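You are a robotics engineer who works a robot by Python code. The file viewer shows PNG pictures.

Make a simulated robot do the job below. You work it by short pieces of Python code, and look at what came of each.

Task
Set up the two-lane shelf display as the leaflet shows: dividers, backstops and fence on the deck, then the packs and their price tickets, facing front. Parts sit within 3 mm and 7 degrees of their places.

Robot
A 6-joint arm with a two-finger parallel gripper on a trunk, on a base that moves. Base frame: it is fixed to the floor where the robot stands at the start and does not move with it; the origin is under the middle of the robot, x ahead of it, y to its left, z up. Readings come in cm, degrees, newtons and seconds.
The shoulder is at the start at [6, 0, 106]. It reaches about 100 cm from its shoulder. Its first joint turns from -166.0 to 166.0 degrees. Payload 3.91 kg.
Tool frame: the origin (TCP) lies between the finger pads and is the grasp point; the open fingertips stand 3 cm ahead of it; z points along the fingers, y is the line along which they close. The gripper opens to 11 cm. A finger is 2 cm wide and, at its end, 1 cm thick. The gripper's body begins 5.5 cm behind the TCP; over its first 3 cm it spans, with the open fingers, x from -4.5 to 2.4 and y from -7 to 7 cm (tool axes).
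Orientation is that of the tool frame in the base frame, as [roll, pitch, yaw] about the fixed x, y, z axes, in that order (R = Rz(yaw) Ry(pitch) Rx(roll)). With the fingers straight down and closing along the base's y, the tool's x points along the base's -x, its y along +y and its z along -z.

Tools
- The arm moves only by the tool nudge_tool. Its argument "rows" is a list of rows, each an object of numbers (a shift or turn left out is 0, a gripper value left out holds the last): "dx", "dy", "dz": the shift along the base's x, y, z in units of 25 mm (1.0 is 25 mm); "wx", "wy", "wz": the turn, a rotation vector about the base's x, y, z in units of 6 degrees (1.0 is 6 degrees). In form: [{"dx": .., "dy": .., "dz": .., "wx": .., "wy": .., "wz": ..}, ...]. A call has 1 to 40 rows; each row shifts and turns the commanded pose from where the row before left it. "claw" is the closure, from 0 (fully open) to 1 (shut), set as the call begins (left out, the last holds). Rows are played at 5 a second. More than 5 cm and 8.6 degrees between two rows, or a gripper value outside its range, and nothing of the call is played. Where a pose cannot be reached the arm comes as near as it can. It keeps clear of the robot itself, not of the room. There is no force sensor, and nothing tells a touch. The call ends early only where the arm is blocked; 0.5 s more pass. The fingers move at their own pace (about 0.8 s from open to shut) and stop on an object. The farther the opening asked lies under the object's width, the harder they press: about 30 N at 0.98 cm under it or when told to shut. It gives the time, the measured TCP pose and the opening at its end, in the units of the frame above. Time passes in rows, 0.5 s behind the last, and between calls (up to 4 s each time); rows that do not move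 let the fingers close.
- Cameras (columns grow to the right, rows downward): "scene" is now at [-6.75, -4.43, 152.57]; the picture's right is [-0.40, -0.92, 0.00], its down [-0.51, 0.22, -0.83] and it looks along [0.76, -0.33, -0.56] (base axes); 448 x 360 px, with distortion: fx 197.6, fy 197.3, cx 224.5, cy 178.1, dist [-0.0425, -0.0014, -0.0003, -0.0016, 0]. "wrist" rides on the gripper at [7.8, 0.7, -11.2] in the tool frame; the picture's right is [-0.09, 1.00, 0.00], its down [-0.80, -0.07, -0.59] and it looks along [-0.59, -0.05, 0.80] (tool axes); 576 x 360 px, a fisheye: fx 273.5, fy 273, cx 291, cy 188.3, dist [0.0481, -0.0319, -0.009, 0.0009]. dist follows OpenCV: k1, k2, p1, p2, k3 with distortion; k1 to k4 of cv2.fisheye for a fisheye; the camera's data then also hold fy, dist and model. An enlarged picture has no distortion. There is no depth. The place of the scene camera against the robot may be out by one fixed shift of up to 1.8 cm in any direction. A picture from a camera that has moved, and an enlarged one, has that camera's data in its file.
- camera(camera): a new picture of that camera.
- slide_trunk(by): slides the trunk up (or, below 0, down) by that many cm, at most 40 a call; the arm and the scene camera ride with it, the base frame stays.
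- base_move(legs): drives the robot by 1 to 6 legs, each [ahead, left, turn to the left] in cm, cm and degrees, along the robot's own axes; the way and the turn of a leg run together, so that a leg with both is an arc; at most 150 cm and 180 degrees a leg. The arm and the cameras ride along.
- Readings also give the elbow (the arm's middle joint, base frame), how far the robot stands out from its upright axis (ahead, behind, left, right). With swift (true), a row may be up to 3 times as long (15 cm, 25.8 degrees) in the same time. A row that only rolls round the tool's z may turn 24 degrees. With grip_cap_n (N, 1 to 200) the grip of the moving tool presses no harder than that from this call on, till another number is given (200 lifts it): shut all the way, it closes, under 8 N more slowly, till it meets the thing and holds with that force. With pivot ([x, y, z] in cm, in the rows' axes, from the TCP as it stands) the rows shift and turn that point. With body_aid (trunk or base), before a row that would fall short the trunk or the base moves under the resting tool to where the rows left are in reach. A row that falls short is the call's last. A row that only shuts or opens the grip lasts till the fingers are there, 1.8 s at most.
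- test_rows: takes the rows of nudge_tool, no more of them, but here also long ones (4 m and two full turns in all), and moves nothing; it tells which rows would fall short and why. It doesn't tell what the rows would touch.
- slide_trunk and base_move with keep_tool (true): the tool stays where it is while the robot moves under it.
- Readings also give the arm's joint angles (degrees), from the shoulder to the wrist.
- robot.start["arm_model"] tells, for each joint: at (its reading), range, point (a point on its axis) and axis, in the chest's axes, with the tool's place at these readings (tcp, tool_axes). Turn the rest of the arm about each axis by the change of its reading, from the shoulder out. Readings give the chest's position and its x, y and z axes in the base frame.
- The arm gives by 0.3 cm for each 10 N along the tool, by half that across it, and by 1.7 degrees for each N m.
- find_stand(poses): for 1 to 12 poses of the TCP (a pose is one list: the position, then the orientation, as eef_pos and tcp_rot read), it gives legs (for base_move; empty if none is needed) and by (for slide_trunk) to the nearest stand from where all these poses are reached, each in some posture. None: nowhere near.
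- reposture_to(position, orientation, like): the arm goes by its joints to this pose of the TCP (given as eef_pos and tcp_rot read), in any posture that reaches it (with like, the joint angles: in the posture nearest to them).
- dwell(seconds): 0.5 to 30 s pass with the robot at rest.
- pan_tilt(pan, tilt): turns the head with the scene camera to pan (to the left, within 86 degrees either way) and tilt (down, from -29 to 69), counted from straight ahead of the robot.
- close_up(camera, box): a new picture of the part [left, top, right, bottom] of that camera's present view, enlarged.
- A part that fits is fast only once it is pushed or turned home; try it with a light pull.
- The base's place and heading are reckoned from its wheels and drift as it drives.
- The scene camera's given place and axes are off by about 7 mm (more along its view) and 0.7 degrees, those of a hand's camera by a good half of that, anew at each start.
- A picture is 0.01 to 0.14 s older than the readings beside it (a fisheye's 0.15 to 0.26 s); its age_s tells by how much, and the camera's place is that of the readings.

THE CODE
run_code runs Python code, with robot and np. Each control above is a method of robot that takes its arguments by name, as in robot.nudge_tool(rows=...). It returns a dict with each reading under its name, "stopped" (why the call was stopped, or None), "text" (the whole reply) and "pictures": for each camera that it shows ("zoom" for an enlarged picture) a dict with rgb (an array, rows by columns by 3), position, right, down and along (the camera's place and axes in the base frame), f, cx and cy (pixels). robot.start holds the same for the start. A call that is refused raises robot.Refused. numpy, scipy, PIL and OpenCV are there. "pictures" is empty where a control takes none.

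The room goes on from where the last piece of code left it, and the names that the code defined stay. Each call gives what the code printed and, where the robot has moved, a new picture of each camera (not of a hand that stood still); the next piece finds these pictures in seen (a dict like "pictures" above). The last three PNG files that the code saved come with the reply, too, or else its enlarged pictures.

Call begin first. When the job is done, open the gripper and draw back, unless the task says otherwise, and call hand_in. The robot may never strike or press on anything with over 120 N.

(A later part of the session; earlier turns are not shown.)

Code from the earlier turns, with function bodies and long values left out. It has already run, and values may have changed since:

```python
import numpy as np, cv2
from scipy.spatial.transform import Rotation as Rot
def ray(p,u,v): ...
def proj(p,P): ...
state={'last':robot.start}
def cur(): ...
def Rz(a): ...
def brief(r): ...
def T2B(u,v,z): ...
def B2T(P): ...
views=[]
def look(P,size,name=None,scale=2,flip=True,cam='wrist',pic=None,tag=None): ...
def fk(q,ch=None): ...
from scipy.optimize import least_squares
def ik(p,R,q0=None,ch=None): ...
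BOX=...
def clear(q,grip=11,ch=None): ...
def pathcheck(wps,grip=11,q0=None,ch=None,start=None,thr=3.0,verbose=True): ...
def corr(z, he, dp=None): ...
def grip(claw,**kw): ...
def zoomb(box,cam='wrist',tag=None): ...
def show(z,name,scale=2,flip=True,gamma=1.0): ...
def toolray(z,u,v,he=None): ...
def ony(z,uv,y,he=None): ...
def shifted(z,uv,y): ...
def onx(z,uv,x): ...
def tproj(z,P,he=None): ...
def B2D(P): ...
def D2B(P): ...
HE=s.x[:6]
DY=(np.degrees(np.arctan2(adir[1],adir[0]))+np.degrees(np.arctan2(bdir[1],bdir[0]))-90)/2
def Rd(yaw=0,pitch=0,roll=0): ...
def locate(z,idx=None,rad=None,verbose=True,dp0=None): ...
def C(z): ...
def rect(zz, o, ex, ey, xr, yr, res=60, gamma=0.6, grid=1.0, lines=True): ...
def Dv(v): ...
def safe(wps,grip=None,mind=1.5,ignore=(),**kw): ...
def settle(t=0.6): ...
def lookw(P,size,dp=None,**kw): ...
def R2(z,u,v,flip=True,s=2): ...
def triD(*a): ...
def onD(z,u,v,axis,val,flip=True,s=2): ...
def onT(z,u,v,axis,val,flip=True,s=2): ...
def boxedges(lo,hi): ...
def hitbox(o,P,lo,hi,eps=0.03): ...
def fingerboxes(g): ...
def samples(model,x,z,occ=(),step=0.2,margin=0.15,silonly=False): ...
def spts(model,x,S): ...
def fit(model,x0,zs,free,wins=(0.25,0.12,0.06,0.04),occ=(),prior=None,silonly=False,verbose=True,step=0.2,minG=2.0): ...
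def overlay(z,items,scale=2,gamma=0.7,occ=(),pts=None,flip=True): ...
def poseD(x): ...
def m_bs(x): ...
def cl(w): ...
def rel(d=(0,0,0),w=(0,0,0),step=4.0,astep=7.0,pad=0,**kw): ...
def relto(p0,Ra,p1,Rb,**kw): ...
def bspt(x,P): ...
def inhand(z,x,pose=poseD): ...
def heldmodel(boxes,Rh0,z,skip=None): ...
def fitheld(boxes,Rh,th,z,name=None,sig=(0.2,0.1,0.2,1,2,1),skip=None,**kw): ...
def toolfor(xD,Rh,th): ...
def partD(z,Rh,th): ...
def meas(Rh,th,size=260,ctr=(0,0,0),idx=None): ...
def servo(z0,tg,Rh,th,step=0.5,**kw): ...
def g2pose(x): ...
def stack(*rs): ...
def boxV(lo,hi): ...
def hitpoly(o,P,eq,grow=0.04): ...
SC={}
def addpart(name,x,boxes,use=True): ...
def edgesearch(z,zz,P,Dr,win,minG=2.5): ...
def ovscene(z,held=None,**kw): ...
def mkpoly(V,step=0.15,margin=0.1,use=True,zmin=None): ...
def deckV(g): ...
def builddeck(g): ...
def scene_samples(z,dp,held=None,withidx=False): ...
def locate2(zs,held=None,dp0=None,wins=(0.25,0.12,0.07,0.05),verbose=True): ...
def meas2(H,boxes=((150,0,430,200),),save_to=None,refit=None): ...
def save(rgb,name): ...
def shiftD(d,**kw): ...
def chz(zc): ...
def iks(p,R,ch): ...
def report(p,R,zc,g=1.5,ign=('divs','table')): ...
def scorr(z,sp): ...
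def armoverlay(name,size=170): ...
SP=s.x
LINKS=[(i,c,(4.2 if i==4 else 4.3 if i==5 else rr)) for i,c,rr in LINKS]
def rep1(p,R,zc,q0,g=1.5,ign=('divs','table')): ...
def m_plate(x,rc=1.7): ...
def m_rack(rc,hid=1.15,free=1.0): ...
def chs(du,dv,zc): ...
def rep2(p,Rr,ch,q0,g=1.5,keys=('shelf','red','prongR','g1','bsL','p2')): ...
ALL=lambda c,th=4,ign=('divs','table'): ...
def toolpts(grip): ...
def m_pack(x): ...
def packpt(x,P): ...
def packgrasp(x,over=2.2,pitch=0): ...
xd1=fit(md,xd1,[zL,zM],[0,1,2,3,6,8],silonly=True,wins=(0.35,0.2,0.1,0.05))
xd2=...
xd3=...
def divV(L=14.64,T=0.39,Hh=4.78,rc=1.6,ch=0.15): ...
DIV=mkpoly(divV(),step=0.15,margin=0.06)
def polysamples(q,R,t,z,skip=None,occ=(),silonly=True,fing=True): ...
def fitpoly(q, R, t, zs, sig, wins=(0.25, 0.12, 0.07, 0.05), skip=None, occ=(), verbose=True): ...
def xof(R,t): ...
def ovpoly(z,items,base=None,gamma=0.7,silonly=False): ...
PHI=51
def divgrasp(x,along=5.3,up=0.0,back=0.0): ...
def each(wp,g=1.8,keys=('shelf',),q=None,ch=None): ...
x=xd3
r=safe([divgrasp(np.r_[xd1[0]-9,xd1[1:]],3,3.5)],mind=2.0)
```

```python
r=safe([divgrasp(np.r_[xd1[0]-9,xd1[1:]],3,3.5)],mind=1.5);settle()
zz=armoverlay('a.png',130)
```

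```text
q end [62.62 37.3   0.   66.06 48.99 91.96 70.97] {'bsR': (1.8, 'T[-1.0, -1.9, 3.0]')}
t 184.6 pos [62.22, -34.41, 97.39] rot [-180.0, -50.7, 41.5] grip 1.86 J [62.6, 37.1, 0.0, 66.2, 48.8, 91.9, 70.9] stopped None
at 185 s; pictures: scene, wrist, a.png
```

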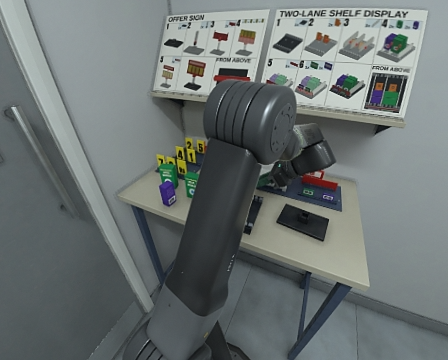

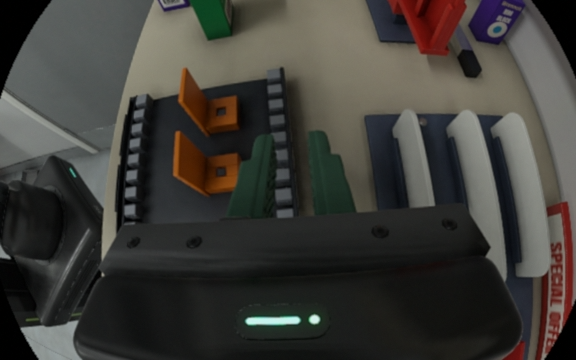

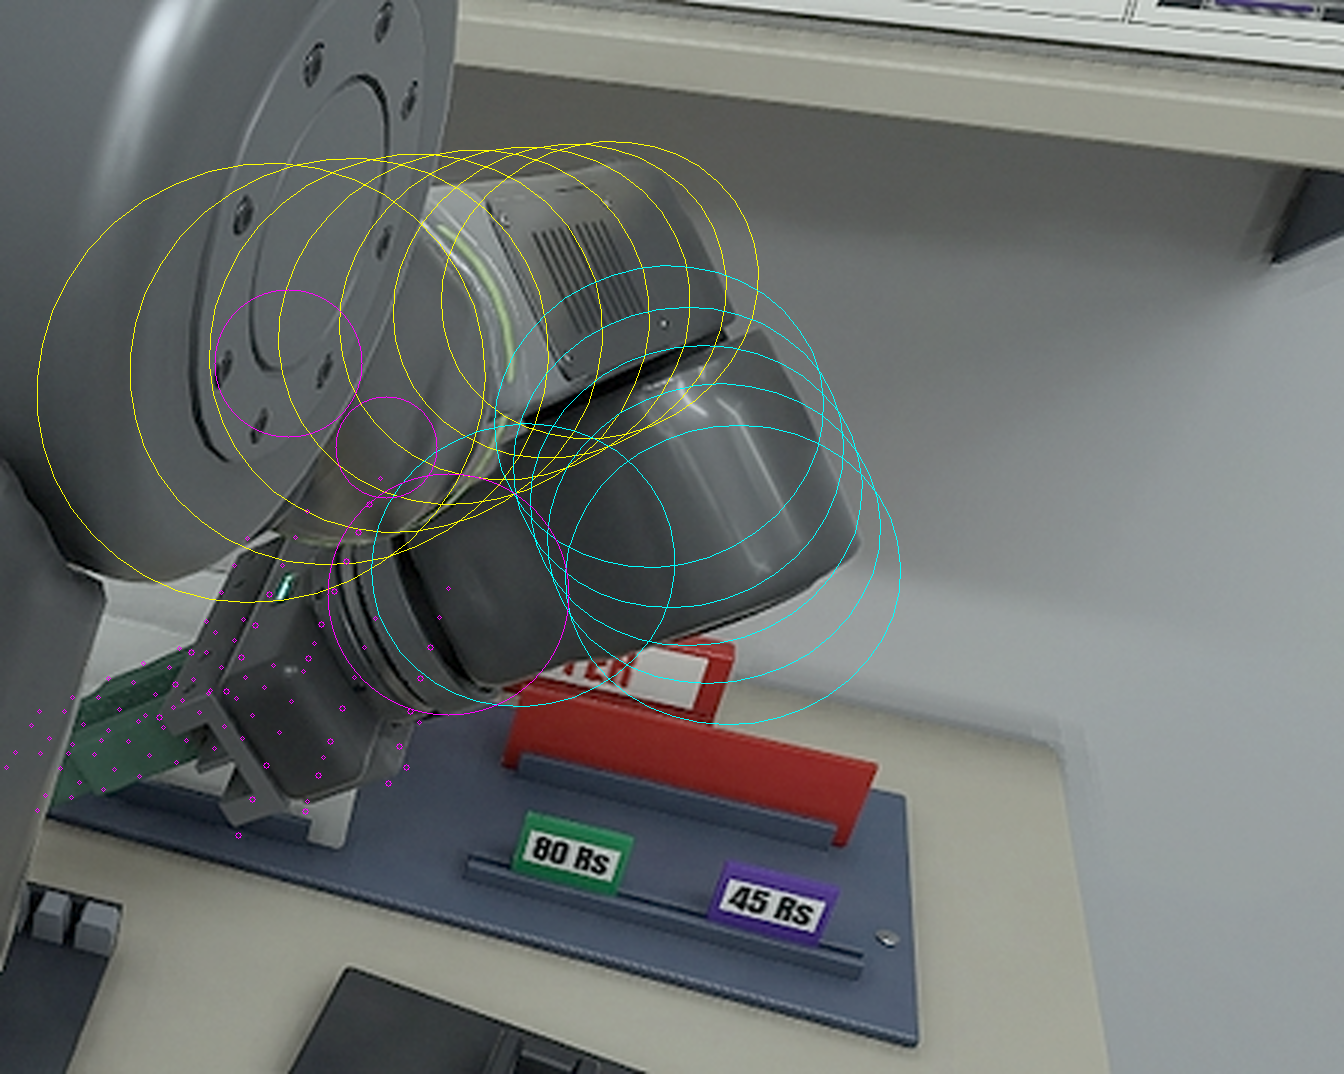

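```python
print((proj(zz,np.array([T2B(75.9,v,119.1) for v in (-11,0,10,20,45)]))+.5)*3-.5)
for uv in ((460,64),(900,114),(1340,166)):
    o,d=ray(zz,(uv[0]+.5)/3-.5,(uv[1]+.5)/3-.5);o=B2T(o);d=B2T(d);print(o+d*(75.9-o[0])/d[0])
print(B2T(zz['position']))
```

```text
Traceback (most recent call last):
  File "code73", line 2, in <module>
    print((proj(zz,np.array([T2B(75.9,v,119.1) for v in (-11,0,10,20,45)]))+.5)*3-.5)
           ~~~~^^^^^^^^^^^^^^^^^^^^^^^^^^^^^^^^^^^^^^^^^^^^^^^^^^^^^^^^^^^^
  File "code5", line 16, in proj
    P=np.atleast_2d(np.array(P,float))-np.array(p['position'])
                                                ~^^^^^^^^^^^^
TypeError: 'NoneType' object is not subscriptable
at 185 s; pictures: none, as the robot has not moved
```

```python
zz=scorr([v for v in views if v['cam']=='scene'][-1],SP)
print((proj(zz,np.array([T2B(75.9,v,119.1) for v in (-11,0,10,20,45)]))+.5)*3-.5)
for uv in ((460,64),(900,114),(1340,166)):
    o,d=ray(zz,(uv[0]+.5)/3-.5,(uv[1]+.5)/3-.5);o=B2T(o);d=B2T(d);print(o+d*(75.9-o[0])/d[0])
print(B2T(zz['position']))
```

```text
[[1536.94  193.5 ]
 [1065.7   138.72]
 [ 688.21   94.83]
 [ 351.16   55.65]
 [-352.17  -26.12]]
[ 75.9   16.67 119.23]
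[ 75.9    4.29 119.25]
[ 75.9   -6.54 119.22]
[ 10.19  12.29 136.9 ]
at 185 s; pictures: none, as the robot has not moved
```

```python
BOX['shelf']=([75.5,-14,119.0],[100,75,160]);BOX['bracket']=([84,-10,110],[97,-6.5,120])
wp=[divgrasp(np.r_[xd1[0]-6,xd1[1:]],5,2.0),divgrasp(np.r_[xd1[0]-3.5,xd1[1:]],8.0,1.2),divgrasp(xd1,8.0,1.2)]
r=safe(wp,mind=1.0,ignore=('divs',),step=2);settle()
z0=zoomb([20,40,230,230]);dp=locate2(z0)
z=zoomb([240,90,360,210]);z['dp']=dp
railskip=lambda P:(P[:,2]<1.3)
Rv,tv=fitpoly(DIV,*poseD(xd1),[z],[0.2,0.2,0.1,0.5,0.05,0.1],skip=railskip);print(xof(Rv,tv),xd1[:6])
save(ovscene(z0),'a.png');save(ovpoly(z,[(DIV,Rv,tv)]),'b.png')
```

```text
q end [55.97 47.45  0.   51.97 50.4  89.52 78.17] {'shelf': (1.6, 'L4'), 'divs': (0.0, 'T[-1.0, 1.9, 1.5]')}
t 186.4 pos [65.96, -35.09, 95.71] rot [-179.6, -51.0, 41.0] grip 1.86 J [59.9, 40.9, 0.0, 62.6, 49.8, 90.1, 72.7] stopped None
t 187.3 pos [69.76, -35.08, 95.07] rot [179.8, -51.5, 41.5] grip 1.86 J [56.8, 43.3, 0.0, 59.5, 50.7, 88.0, 74.9] stopped None
t 188.2 pos [72.25, -37.5, 95.1] rot [179.8, -50.9, 41.2] grip 1.86 J [56.0, 47.0, 0.0, 52.5, 50.3, 89.1, 78.1] stopped None
locate2 n 197 med mm 0.224 dp [-0.06  0.04  0.02] [ 0.01 -0.03  0.12]
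fitpoly n 31 med mm 0.034 corr [-0.03  0.03  0.   -0.26 -0.   -0.01] sd [0.04 0.02 0.1  0.27 0.05 0.1 ]
[16.7  -6.87 -1.55 87.74 -0.   -0.26] [16.73 -6.85 -1.55 87.75  0.    0.  ]
at 189 s; pictures: scene, wrist, a.png, b.png
```

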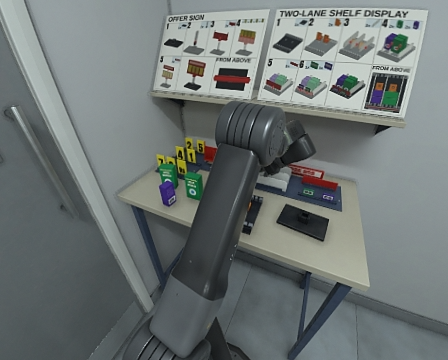

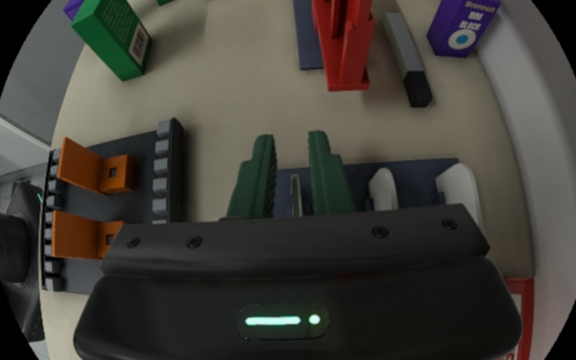

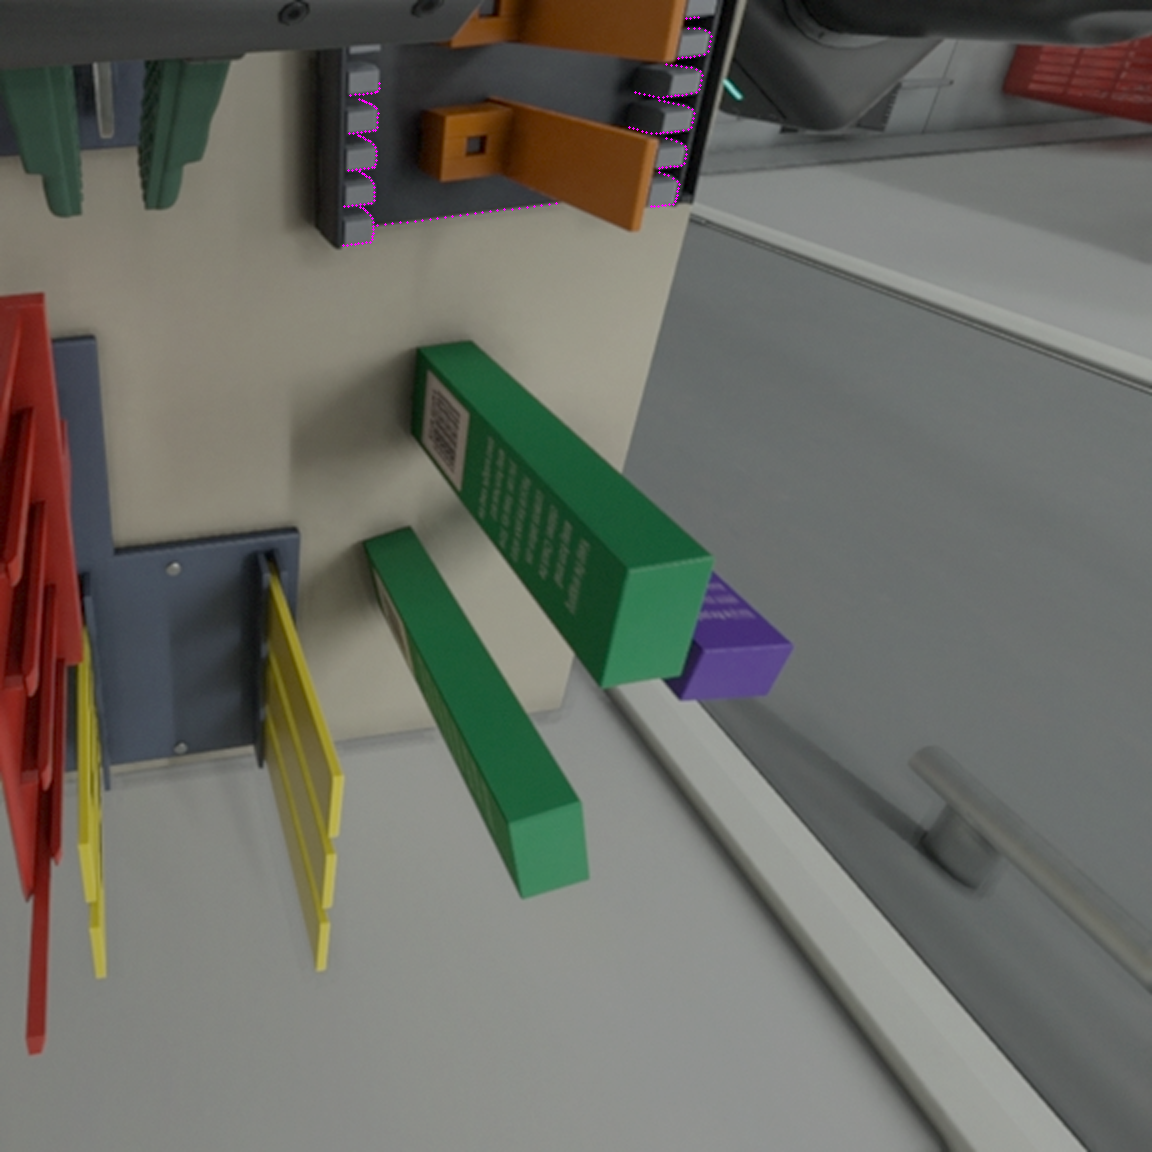

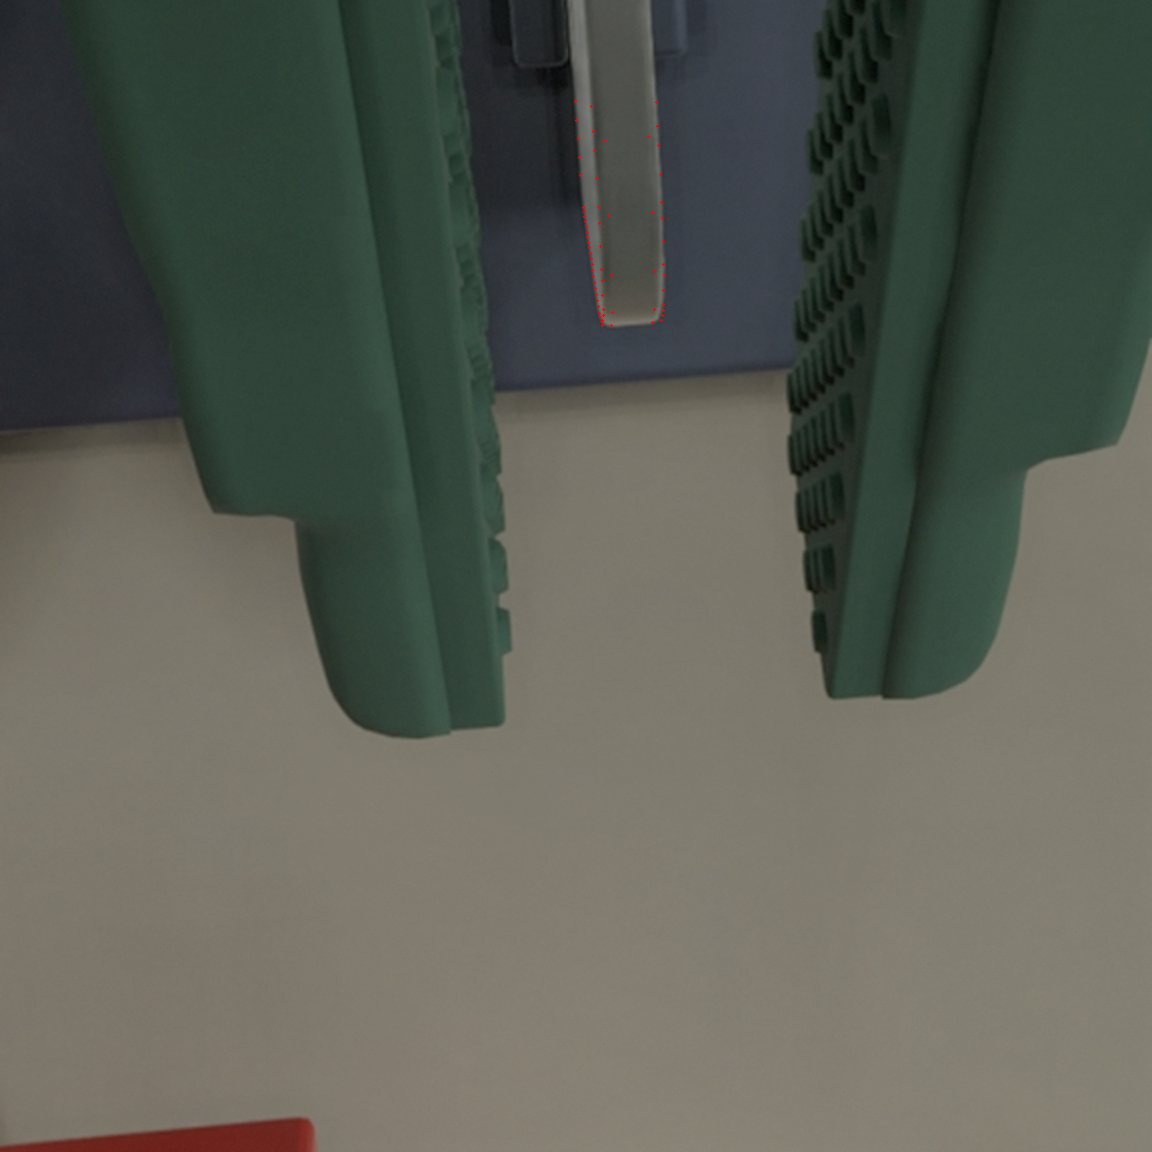

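```python
zP2a=zoomb([385,0,505,110]);zP2a['dp']=dp;show(zP2a,'b.png')
xd1m=np.r_[xof(Rv,tv)[:4],0,0,xd1[6:]]
p1,R1=divgrasp(xd1m,5.3,0.8);relto(C(z)['tcp'],C(z)['R'],p1,R1,step=1.0);settle()
def atrack(x,name=None):
    z0=zoomb([60,100,215,215]);dp=locate2(z0);z=zoomb([240,90,360,210]);z['dp']=dp
    Rv,tv=fitpoly(DIV,*poseD(x),[z],[0.1,0.2,0.05,0.3,0.05,0.1],skip=railskip);xm=np.r_[xof(Rv,tv)[:4],0,0,x[6:]];print(xof(Rv,tv))
    zz=C(z);Rh,th=zz['R'].T@Rv,zz['R'].T@(tv-zz['tcp']);print('pad point in tool',Rh@[5.3,0,3.98]+th,'normal',np.round(Rh[:,1],4))
    if name: save(ovpoly(z,[(DIV,Rv,tv)]),name)
    return z,xm,Rh,th
z,xm,Rh,th=atrack(xd1)
p1,R1=divgrasp(xm);relto(C(z)['tcp'],C(z)['R'],p1,R1,step=0.4);settle()
z,xm,Rh,th=atrack(xd1,'a.png')
```

```text
move D [-0.06 -2.66 -0.44] turn D [0.14 0.21 0.37]
locate2 n 167 med mm 0.079 dp [-0.12  0.    0.04] [ 0.04  0.02 -0.01]
fitpoly n 49 med mm 0.04 corr [-0.03  0.07 -0.   -0.17 -0.   -0.01] sd [0.03 0.02 0.05 0.2  0.05 0.09]
[16.66 -6.87 -1.55 87.73 -0.   -0.17]
pad point in tool [-0.65 -0.13  2.75] normal [ 0. -1.  0.]
  move D [-0.12  0.02 -0.85] turn D [ 0.1   0.15 -0.14]
locate2 n 146 med mm 0.084 dp [-0.   -0.06  0.03] [ 0.06 -0.    0.01]
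fitpoly n 50 med mm 0.028 corr [-0.02  0.07 -0.   -0.12 -0.   -0.02] sd [0.03 0.02 0.05 0.2  0.05 0.09]
[16.66 -6.87 -1.55 87.72 -0.   -0.12]
pad point in tool [0.04 0.02 2.19] normal [-0. -1.  0.]
at 192 s; pictures: scene, wrist, b.png, a.png
```

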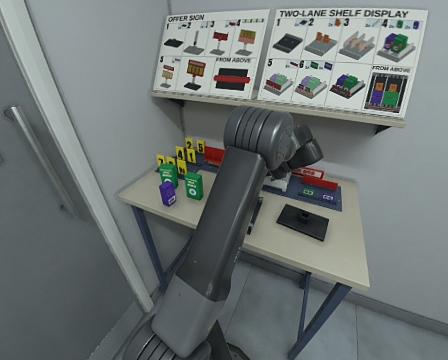

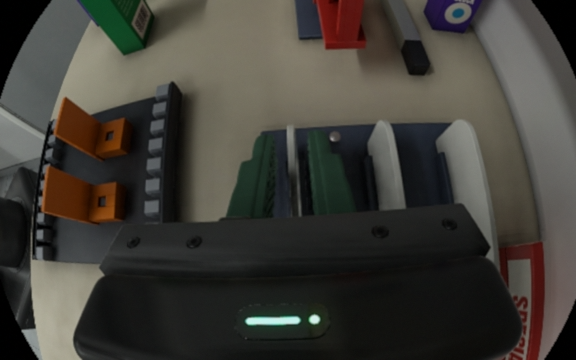

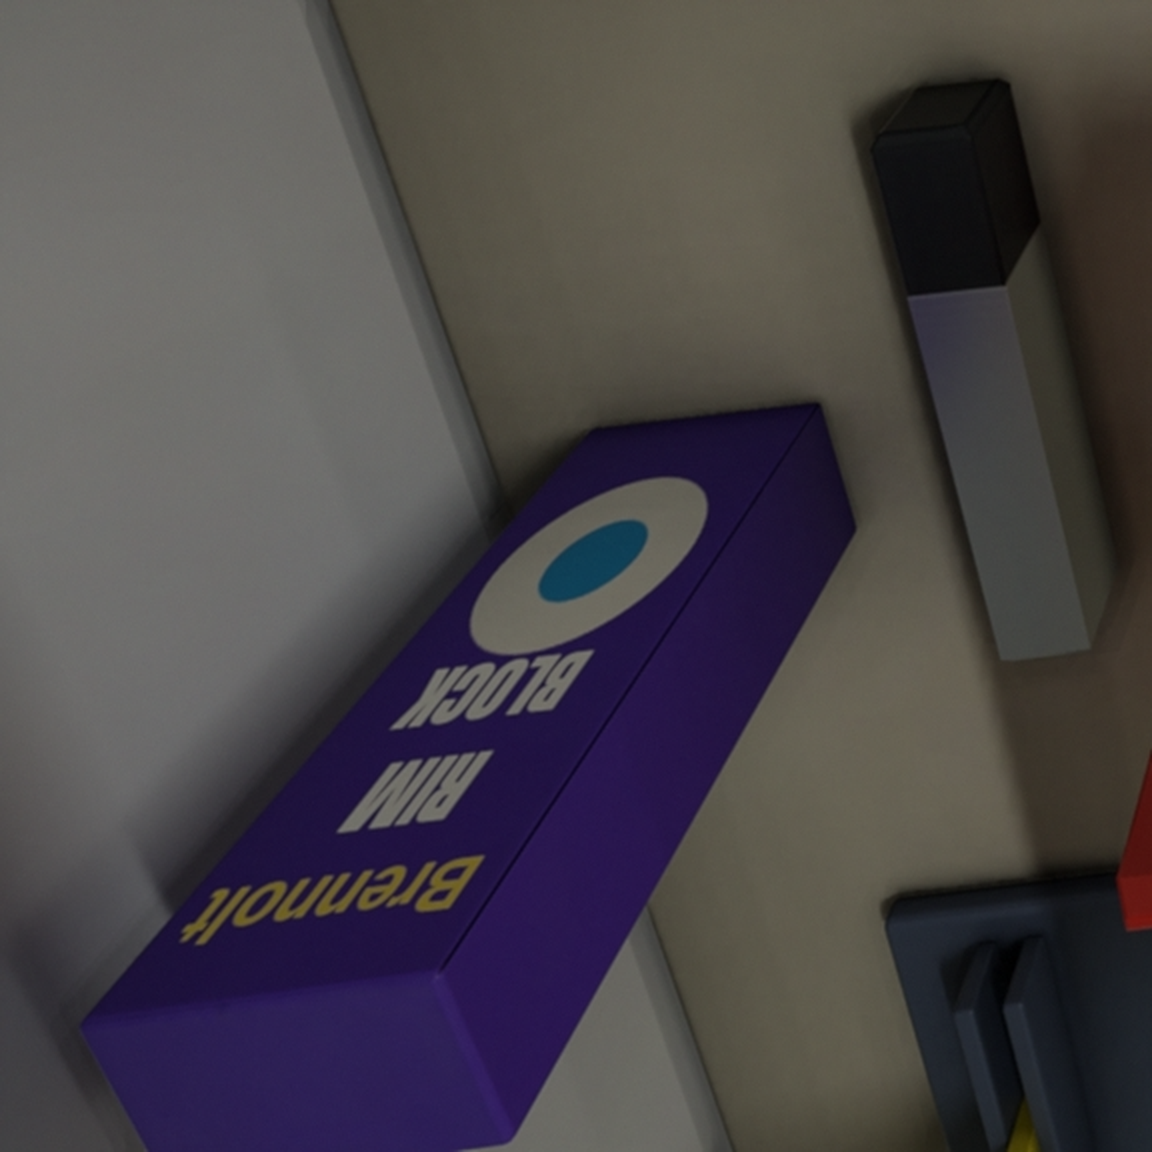

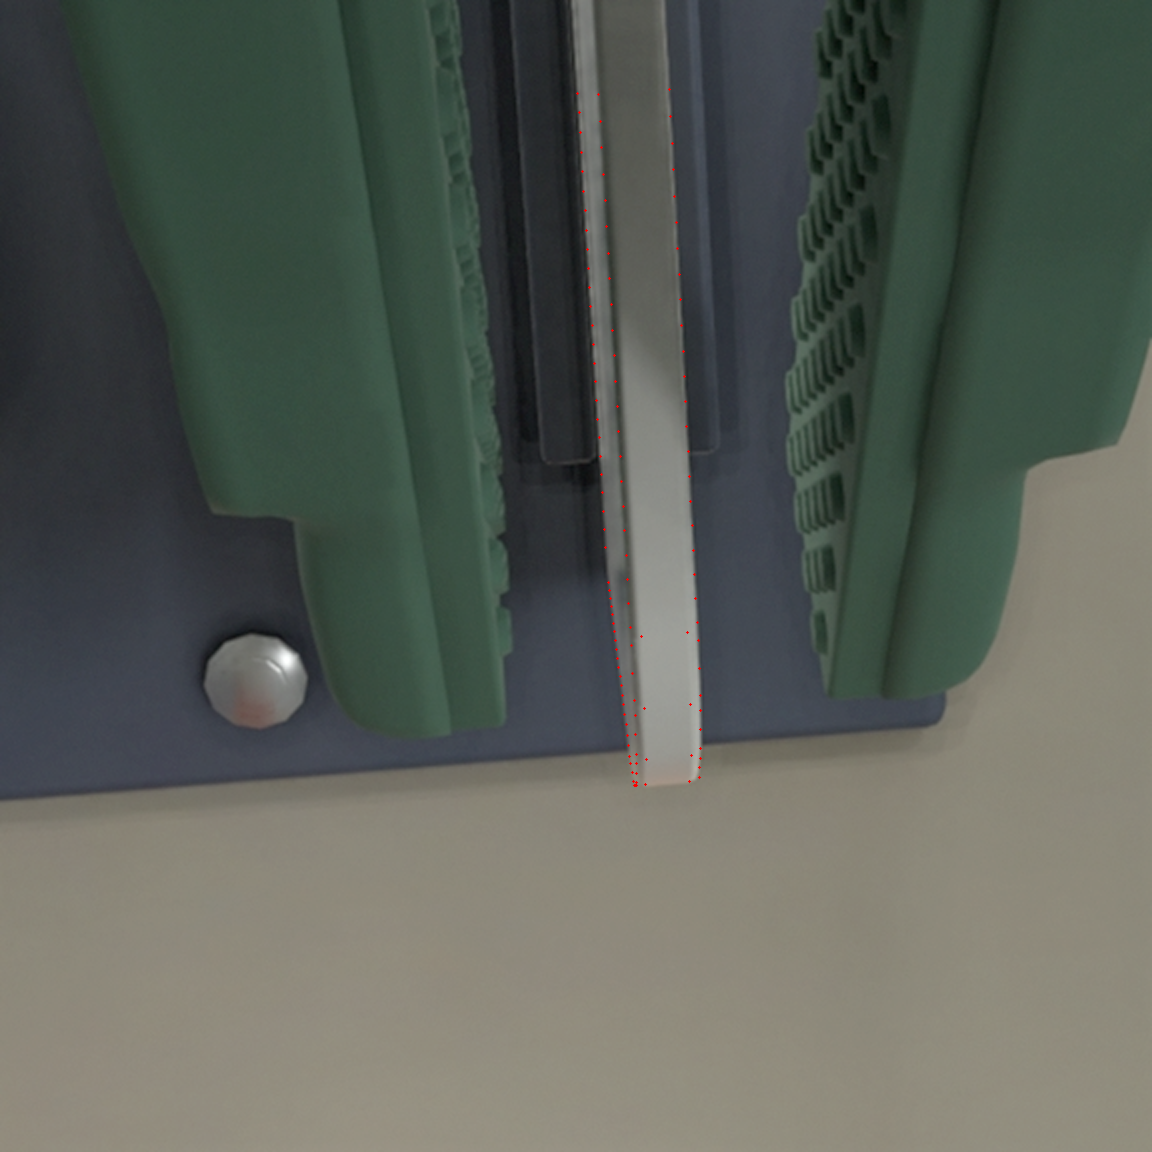

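```python
r=grip(cl(1.0));r=grip(1.0);print(r['grip_width'])
zg0=zoomb([250,90,346,186]);zg0['dp']=z['dp']
shiftD([0,0,1.6],step=0.4);settle()
z0=zoomb([60,100,215,215]);dp=locate2(z0);zg1=zoomb([250,90,346,186]);zg1['dp']=dp
print(B2D(C(zg1)['tcp'])-B2D(C(zg0)['tcp']))
def heldpose(z,Rh,th): zz=C(z);return zz['R']@Rh,zz['tcp']+zz['R']@th
save(np.hstack([ovpoly(zg0,[(DIV,*heldpose(zg0,Rh,th))]),ovpoly(zg1,[(DIV,*heldpose(zg1,Rh,th))])]),'a.png')
zs=look(D2B([17,-13,1]),50,'b.png',cam='scene')
```

```text
0.32
  shift [0.  0.  1.6]
locate2 n 248 med mm 0.097 dp [-0.08  0.    0.05] [0.06 0.01 0.05]
[ 0.16 -0.1   1.68]
at 196 s; pictures: scene, wrist, a.png, b.png
```

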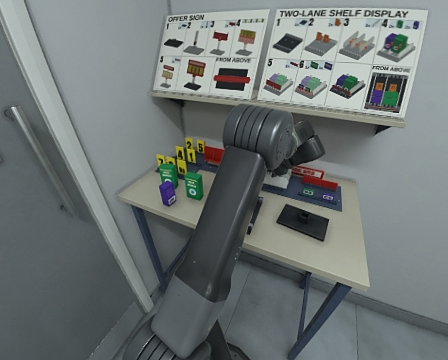

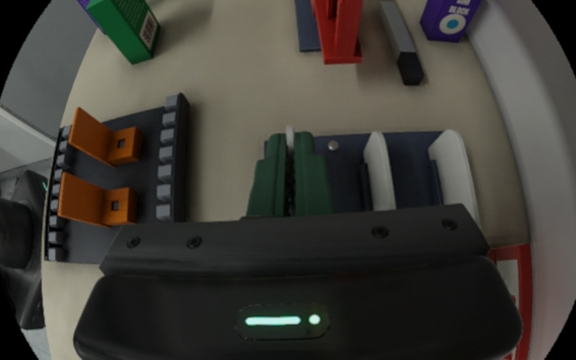

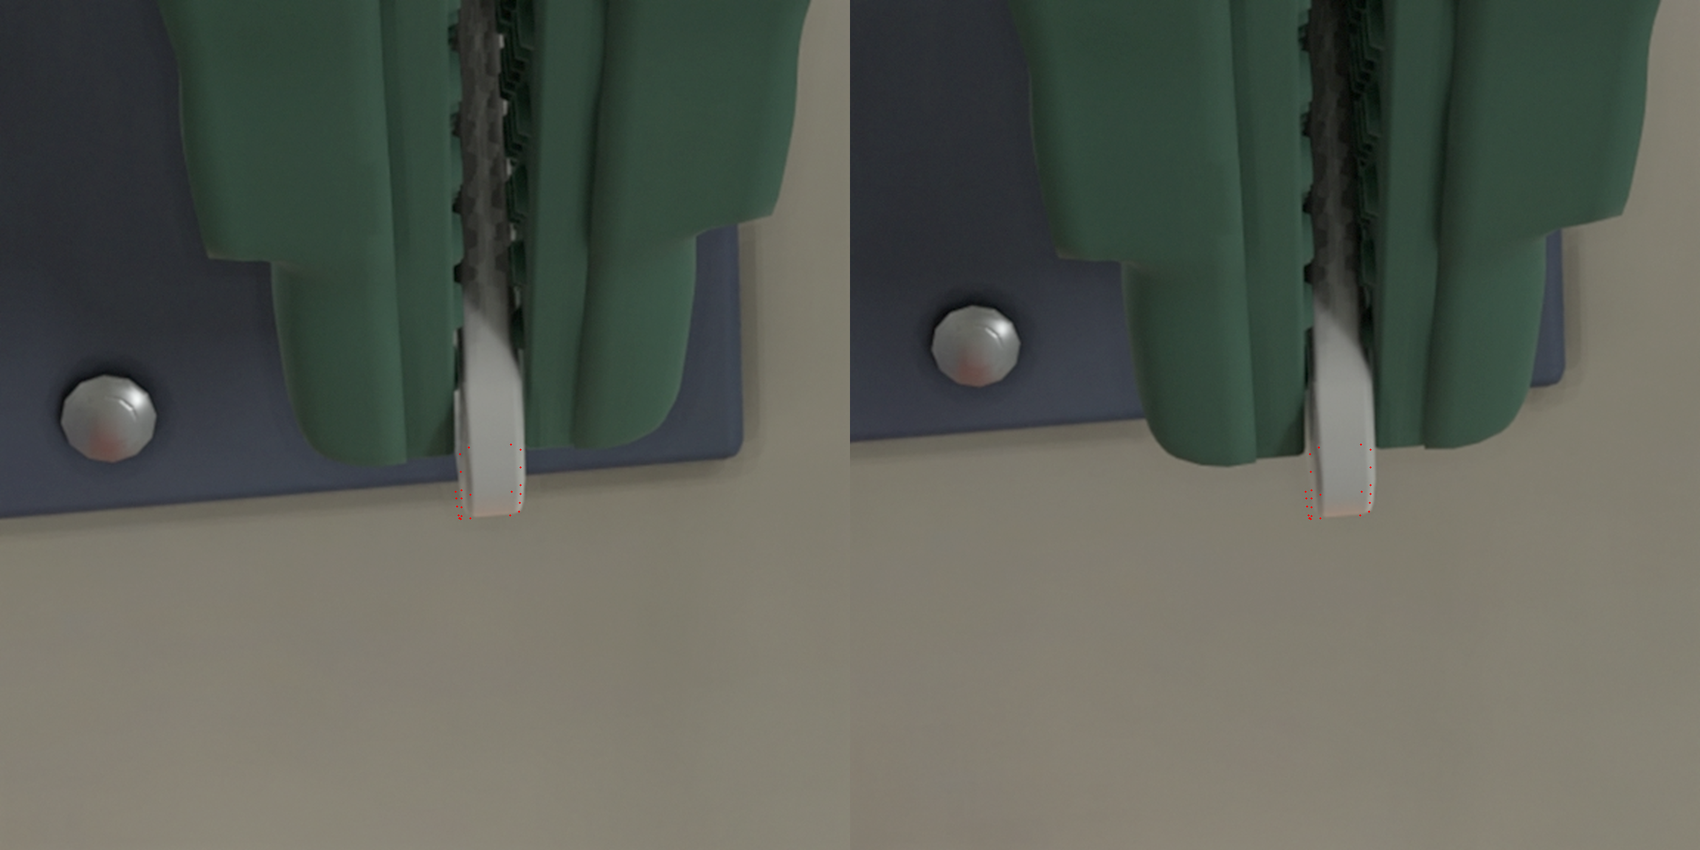

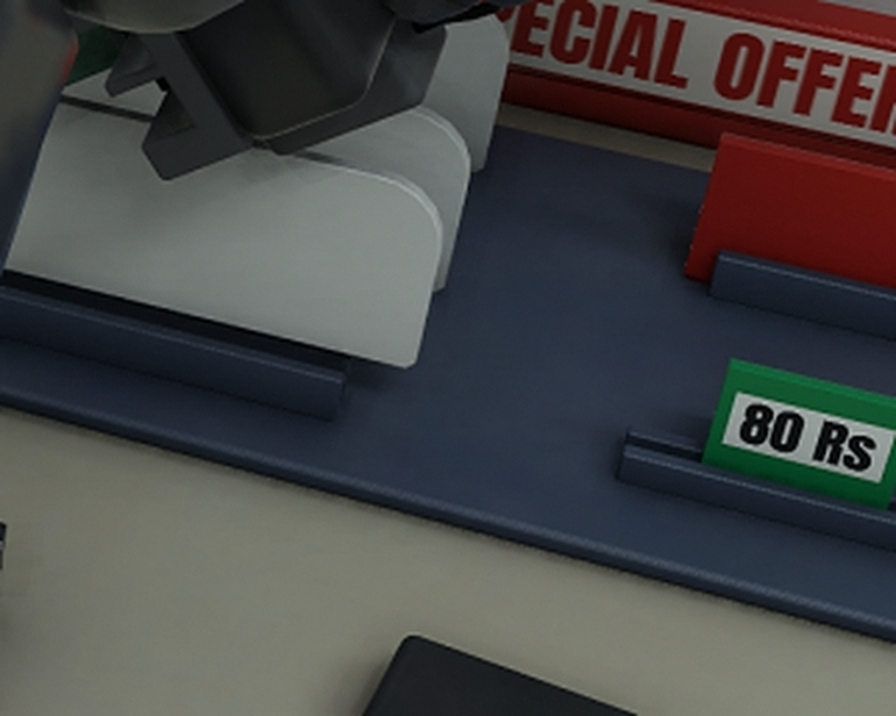

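```python
HELD=[]
_tp2=toolpts
def toolpts(grip): return _tp2(grip)+HELD
def sethold(q,Rh,th,every=6):
    HELD.clear()
    if q is not None: HELD.extend([((Rh@P+th).tolist(),0) for P in q['P'][::every]])
Rhd,thd=Rh.copy(),th.copy();thd=thd-np.array([0,(Rhd@[5.3,0,3.98]+thd)[1],0])
sethold(DIV,Rhd,thd)
BOX['divs']=([80.8,14.3,88],[87.5,29.9,93.3]);BOX['rails']=([75.2,15.5,88],[87.8,28.5,89.7])
BOX['bsR']=([59.4,24.7,88],[62.7,27.9,94.8]);BOX['bsL']=([59.25,30.3,88],[62.5,33.5,94.8])
def divtool(a,b,zb,yaw): return toolfor([a,b,zb,yaw,0,0],Rhd,thd)
shiftD([-2.0,0,0],step=0.7)
wp=[divtool(11,-7,0.4,87.7),divtool(8.5,-7,2.2,87.7),divtool(4,-8,6.5,87.7),divtool(-3,-8,7.5,90)]
r=safe(wp,mind=0.25,step=2)
r=robot.slide_trunk(by=18,keep_tool=True);state['last']=r;brief(r);print(r['chest position'])
wp=[divtool(-6.5,-3,7.5,135),divtool(-5.5,5.6,7.0,180),divtool(-5,5.6,1.2,180),divtool(0,5.6,1.0,180),divtool(0,5.6,-1.33,180)]
each(wp,g=0.4);pathcheck(wp[:4],grip=0.4)
```

```text
shift [-2.  0.  0.]
q end [64.63 22.14  0.   79.4  47.69 96.29 69.54] {'shelf': (1.6, 'L4'), 'table': (2.1, 'T[-10.8, 0.2, -4.8]'), 'deck': (2.1, 'T[-6.7, -0.2, 0.3]'), 'bsR': (1.8, 'T[-3.8, -0.2, 3.8]'), 'signbase': (0.9, 'T[-10.7, -0.2, -5.3]'), 'rails': (2.7, 'T[-2.8, 0.2, 5.1]')}
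t 197.9 pos [65.95, -35.24, 95.77] rot [-179.9, -51.0, 41.1] grip 0.32 J [59.9, 41.0, 0.0, 62.3, 49.7, 90.0, 72.8] stopped None
t 198.7 pos [64.6, -33.49, 97.42] rot [-179.4, -50.5, 40.8] grip 0.32 J [60.1, 37.2, 0.0, 65.5, 48.9, 90.6, 73.3] stopped None
t 199.9 pos [60.37, -30.94, 101.97] rot [-179.8, -50.6, 41.1] grip 0.32 J [62.7, 29.9, 0.0, 69.7, 48.8, 94.5, 73.8] stopped None
t 201.1 pos [55.5, -25.77, 102.82] rot [-179.9, -50.9, 43.9] grip 0.32 J [64.8, 22.4, 0.0, 79.2, 47.7, 96.7, 69.1] stopped None
t 204.1 pos [55.51, -25.78, 102.79] rot [-179.9, -50.9, 44.0] grip 0.32 J [64.8, 38.3, 0.0, 89.7, 48.4, 78.9, 49.4] stopped None
[22.92, 5.83, 108.9]
   [-9.03 -0.47 12.83] [51 41  0 88 30 94 30] {'shelf': 7.2}
   [-9.08  5.6  12.33] [ 31  45   0  83  12 101  13] {'shelf': 5.8}
   [-8.58  5.6   6.53] [31 52  0 83 12 95 11] {'shelf': 8.8, 'deck': 1.0, 'bsL': 0.6}
   [-3.58  5.6   6.33] [ 32  56   0  73  11 100  11] {'shelf': 5.9, 'deck': 0.8, 'bsL': 0.6}
   [-3.58  5.6   4.  ] [32 59  0 73 11 98 11] {'shelf': 7.4, 'table': 0.6, 'deck': -0.9, 'bsR': 0.9, 'bsL': 0.3}
q end [ 32.38  56.21   0.    73.09  10.96 100.37  11.18] {'table': (2.9, 'T[-10.8, 0.2, -4.8]'), 'g1': (2.7, 'T[-2.4, 6.2, -5.6]'), 'deck': (0.8, 'T[-10.8, 0.2, -4.8]'), 'bsR': (2.5, 'T[-10.8, 0.2, -4.8]'), 'bsL': (0.6, 'T[-10.1, -0.2, -4.0]')}
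at 204 s; pictures: scene, wrist
```

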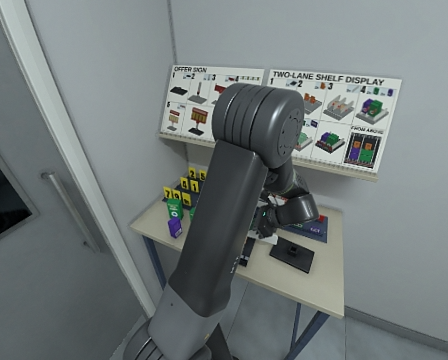

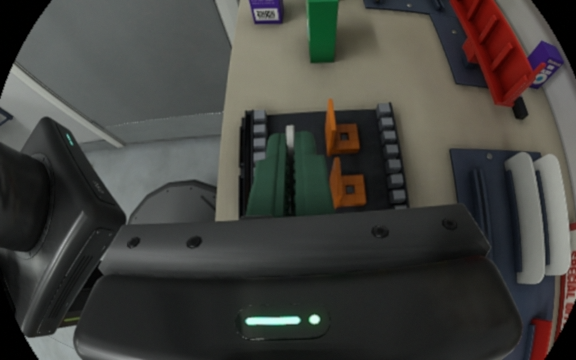

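```python
DIVB=[([-7.32,-0.2,0],[7.32,0.2,4.78])]
wp=[divtool(-5,-3,7.5,135),divtool(-3,5.6,6.5,180),divtool(-2,5.6,5.3,180)]
r=safe(wp,mind=0.5,step=3)
HD=(DIVB,Rhd,thd)
z0,x=meas2(HD,((270,90,460,215),(150,100,290,215)),'a.png')
zs=look(D2B([0,5.6,5]),56,cam='scene');zz=dict(scorr(zs,SP));save(ovpoly(zz,[(DIV,*heldpose(z0,Rhd,thd))]),'b.png')
```

```text
q end [ 31.87  50.2    0.    76.65  11.45 102.7   12.06] {'bsR': (2.2, 'T[-10.8, 0.2, -4.8]'), 'bsL': (0.8, 'T[-7.8, -0.2, -1.2]')}
t 206.1 pos [55.65, -19.88, 102.95] rot [-180.0, -51.1, 88.2] grip 0.32 J [51.3, 42.0, 0.0, 85.1, 30.5, 95.3, 31.4] stopped None
t 208.0 pos [60.44, -16.22, 101.69] rot [-179.8, -50.6, 133.7] grip 0.32 J [31.5, 47.8, 0.0, 79.0, 11.7, 102.6, 12.2] stopped None
t 208.8 pos [61.15, -16.75, 100.78] rot [-179.9, -50.5, 133.4] grip 0.32 J [31.8, 49.7, 0.0, 77.2, 11.5, 102.5, 12.1] stopped None
locate2 n 98 med mm 0.069 dp [ 0.06 -0.1   0.03] [-0.03 -0.    0.01]
  part at [ -1.85   5.59   5.39 180.     0.11  -0.03]
at 209 s; pictures: scene, wrist, a.png, b.png
```

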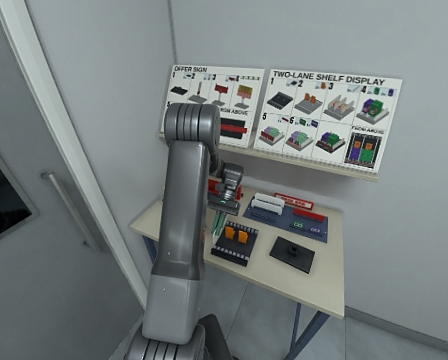

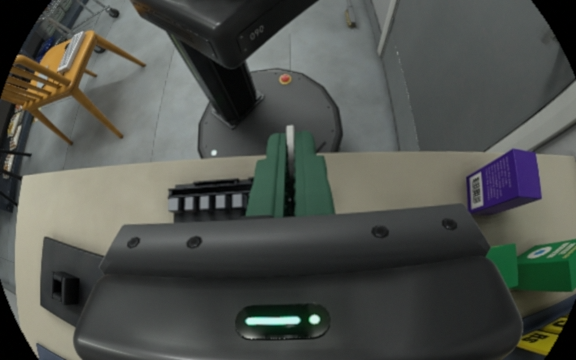

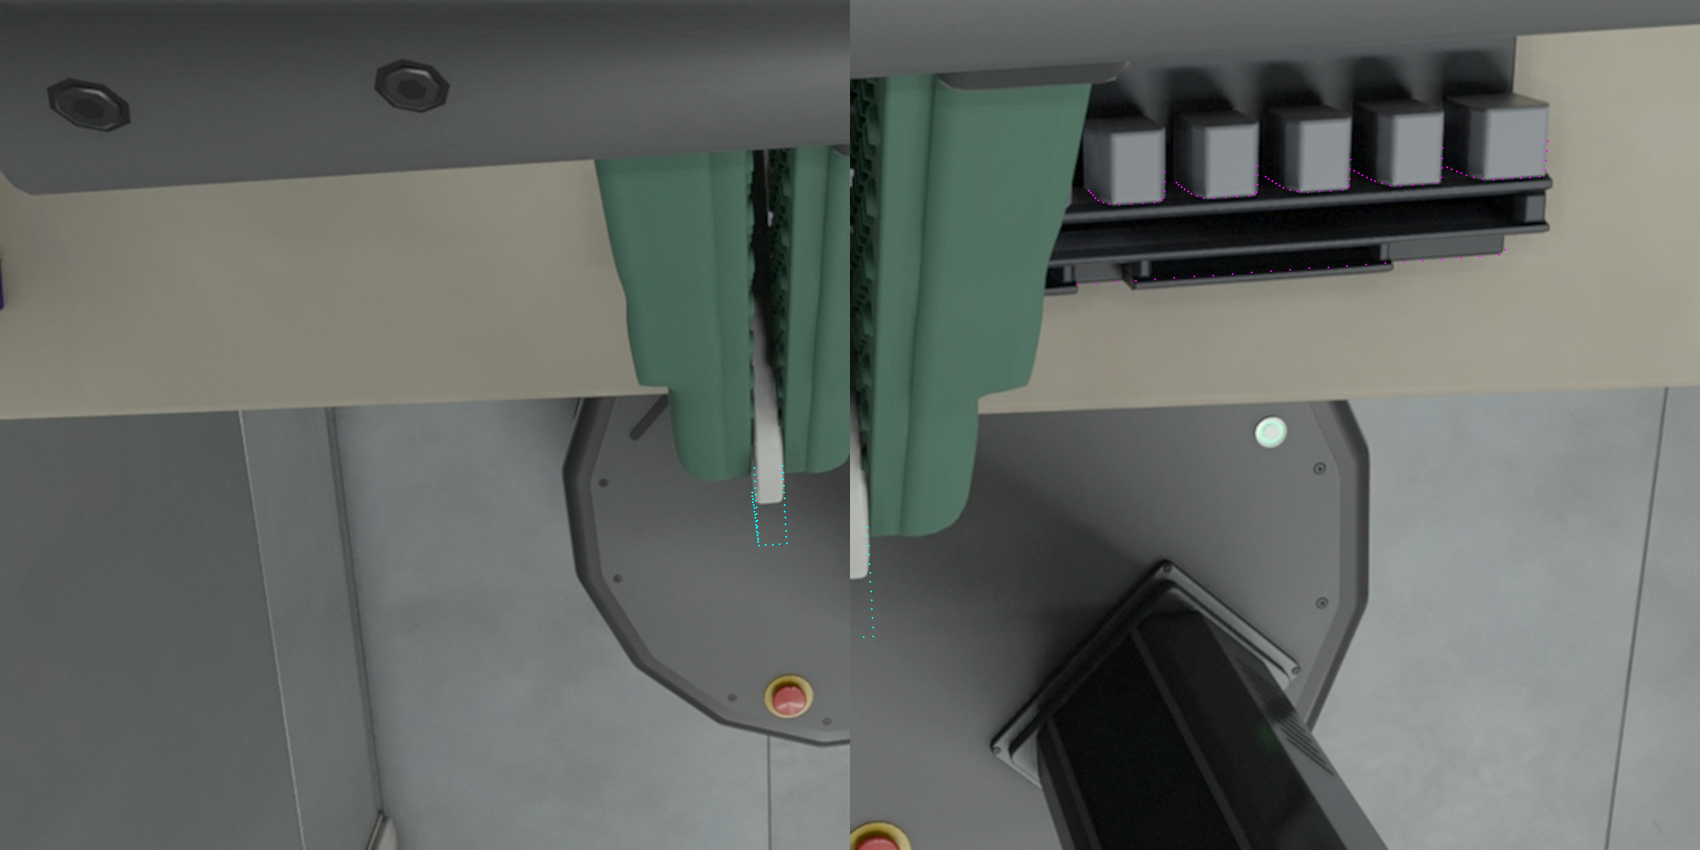

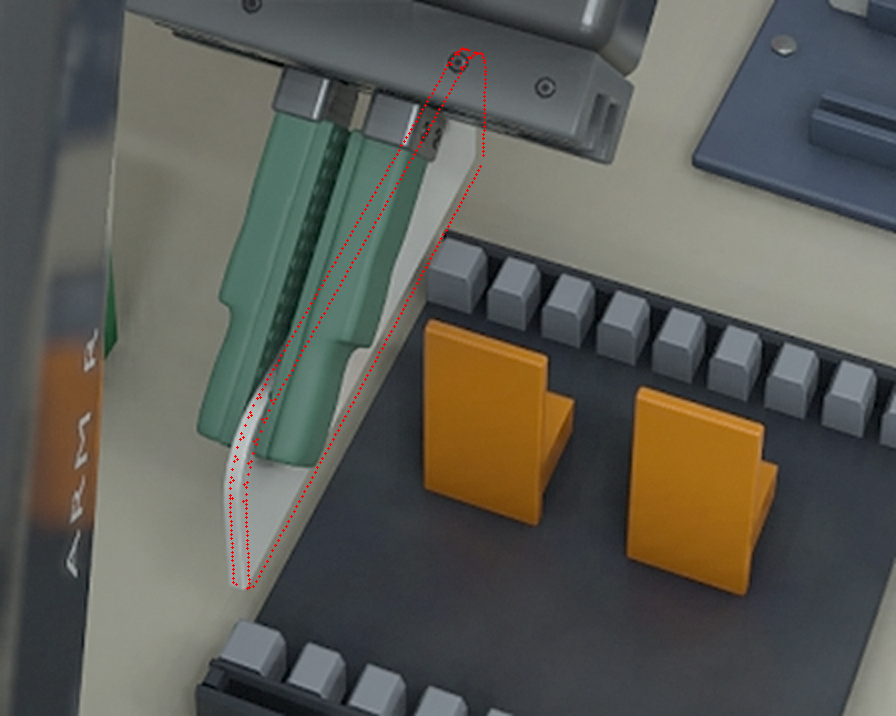

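```python
def fingerboxes(g):
    B=[([-2.4,-6.6,-12],[2.4,6.6,-5.55]),([-4.5,-1.5,-9.5],[0,1.5,-5.7])]
    for s in (-1,1):
        for z0,z1,t in ((0,3.05,1.05),(-6,0.1,1.45)):
            ys=sorted([s*(g/2-0.05),s*(g/2+t)]);B.append(([-1.1,ys[0],z0],[1.1,ys[1],z1]))
    return B
def C(z):
    if z['cam']=='wrist': return corr(z,HE,z.get('dp'))
    o=scorr(z,z.get('sp',SP));return o
def scene_samples2(zz,tcp,Rt,g,held=None):
    o=B2D(zz['position']);out=[]
    for n,q in SC.items():
        if not q['use']: continue
        v=(((o-q['P'])*q['N0']).sum(1)>0)^(((o-q['P'])*q['N1']).sum(1)>0)
        if 'mask' in q: v&=q['mask']
        out.append((q['P'][v],q['D'][v],[n]*int(v.sum())))
    P=np.vstack([a[0] for a in out]);Dd=np.vstack([a[1] for a in out]);nm=np.array(sum([a[2] for a in out],[]));vis=np.ones(len(P),bool)
    for n,q in SC.items():
        if n!='plate': vis&=~(hitpoly(o,P,q['eq'],0.0 if n.startswith('wall') else 0.04)&(nm!=n))
    Pw=D2B(P);Pt=(Pw-tcp)@Rt;ot=(zz['position']-tcp)@Rt
    for l2,h2 in fingerboxes(g): vis&=~hitbox(ot,Pt,l2,h2,-0.25)
    if held is not None:
        bs,Rh,th=held
        for l2,h2 in bs: vis&=~hitbox((ot-th)@Rh,(Pt-th)@Rh,l2,h2,-0.2)
    uv=proj(zz,Pw);h,w=zz['rgb'].shape[:2];vis&=(uv>8).all(1)&(uv[:,0]<w-9)&(uv[:,1]<h-9)
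    return Pw[vis],Dd[vis]@Rz(DY).T
def locateS(z,held=None,wins=(0.5,0.25,0.12,0.08),verbose=True):
    sp=SP.copy()
    for win in wins:
        zz=scorr(z,sp);P,Dr=scene_samples2(zz,z['tcp'],z['R'],z['grip'],held);ok,m,n,sc,g=edgesearch(z,zz,P,Dr,win);P,m,n=P[ok],m[ok],n[ok];wt=np.sqrt(np.minimum(g[ok]/12,1))
        res=lambda sp:((proj(scorr(z,sp),P)-m)*n).sum(1)/sc
        for it in range(4):
            w=wt/np.sqrt(1+(res(sp)/max(win/3,0.03))**2)
            sp=least_squares(lambda d:np.r_[w*res(d)/0.08,(d-SP)[:3]/0.4,(d-SP)[3:]/np.radians(0.3)],sp,method='lm').x
    z['sp']=sp
    if verbose: print('locateS n',len(P),'med mm',round(float(np.median(np.abs(res(sp)))*10),3),sp[:3],np.degrees(sp[3:]))
    return sp
def ovS(z,items,held=None):
    im=ovpoly(z,items);zz=C(z);P,_=scene_samples2(zz,z['tcp'],z['R'],z['grip'],held)
    for u,v in proj(zz,P): cv2.circle(im,(int(round((u+.5)*2-.5)),int(round((v+.5)*2-.5))),1,(255,0,255),-1)
    return im
def toolocc(z):
    return [(mkpoly(boxV(np.array(l)-0.15,np.array(h)+0.15),step=5),z['R'],z['tcp']) for l,h in fingerboxes(z['grip'])]
def scenecheck(q,z0,Rh,th,ctr,name,held,size=60,sig=(0.1,0.2,0.1,0.5,0.3,0.5),skip=None,occ=()):
    zs=look(D2B(ctr),size,cam='scene');zs['tcp'],zs['R']=C(z0)['tcp'],C(z0)['R'];locateS(zs,held)
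    Rv,tv=fitpoly(q,*heldpose(z0,Rh,th),[zs],sig,occ=toolocc(zs)+list(occ),wins=(0.2,0.12,0.08),skip=skip);print('  scene says',xof(Rv,tv))
    save(ovS(zs,[(q,Rv,tv)],held),name);return zs,Rv,tv
BXD=((150,110,290,215),)
servo(z0,[-0.5,5.59,0.9,180,0,0],Rhd,thd,step=1.0)
z0,x=meas2(HD,BXD,'a.png');zs,Rv,tv=scenecheck(DIV,z0,Rhd,thd,[0,2,1],'b.png',HD)
```

```text
move D [ 1.36  0.   -4.48] turn D [-0.03  0.11  0.  ]
locate2 n 154 med mm 0.079 dp [ 0.16 -0.15 -0.03] [-0.02 -0.01  0.04]
  part at [ -0.48   5.62   0.91 179.91   0.06   0.04]
locateS n 443 med mm 0.135 [ 0.02 -0.75 -0.83] [-0.13  0.5  -0.58]
fitpoly n 85 med mm 0.026 corr [-0.   -0.04  0.02 -0.01  0.27  0.56] sd [0.06 0.03 0.08 0.2  0.2  0.06]
  scene says [  -0.48    5.66    0.93 -179.52    0.32    0.03]
at 211 s; pictures: scene, wrist, a.png, b.png
```

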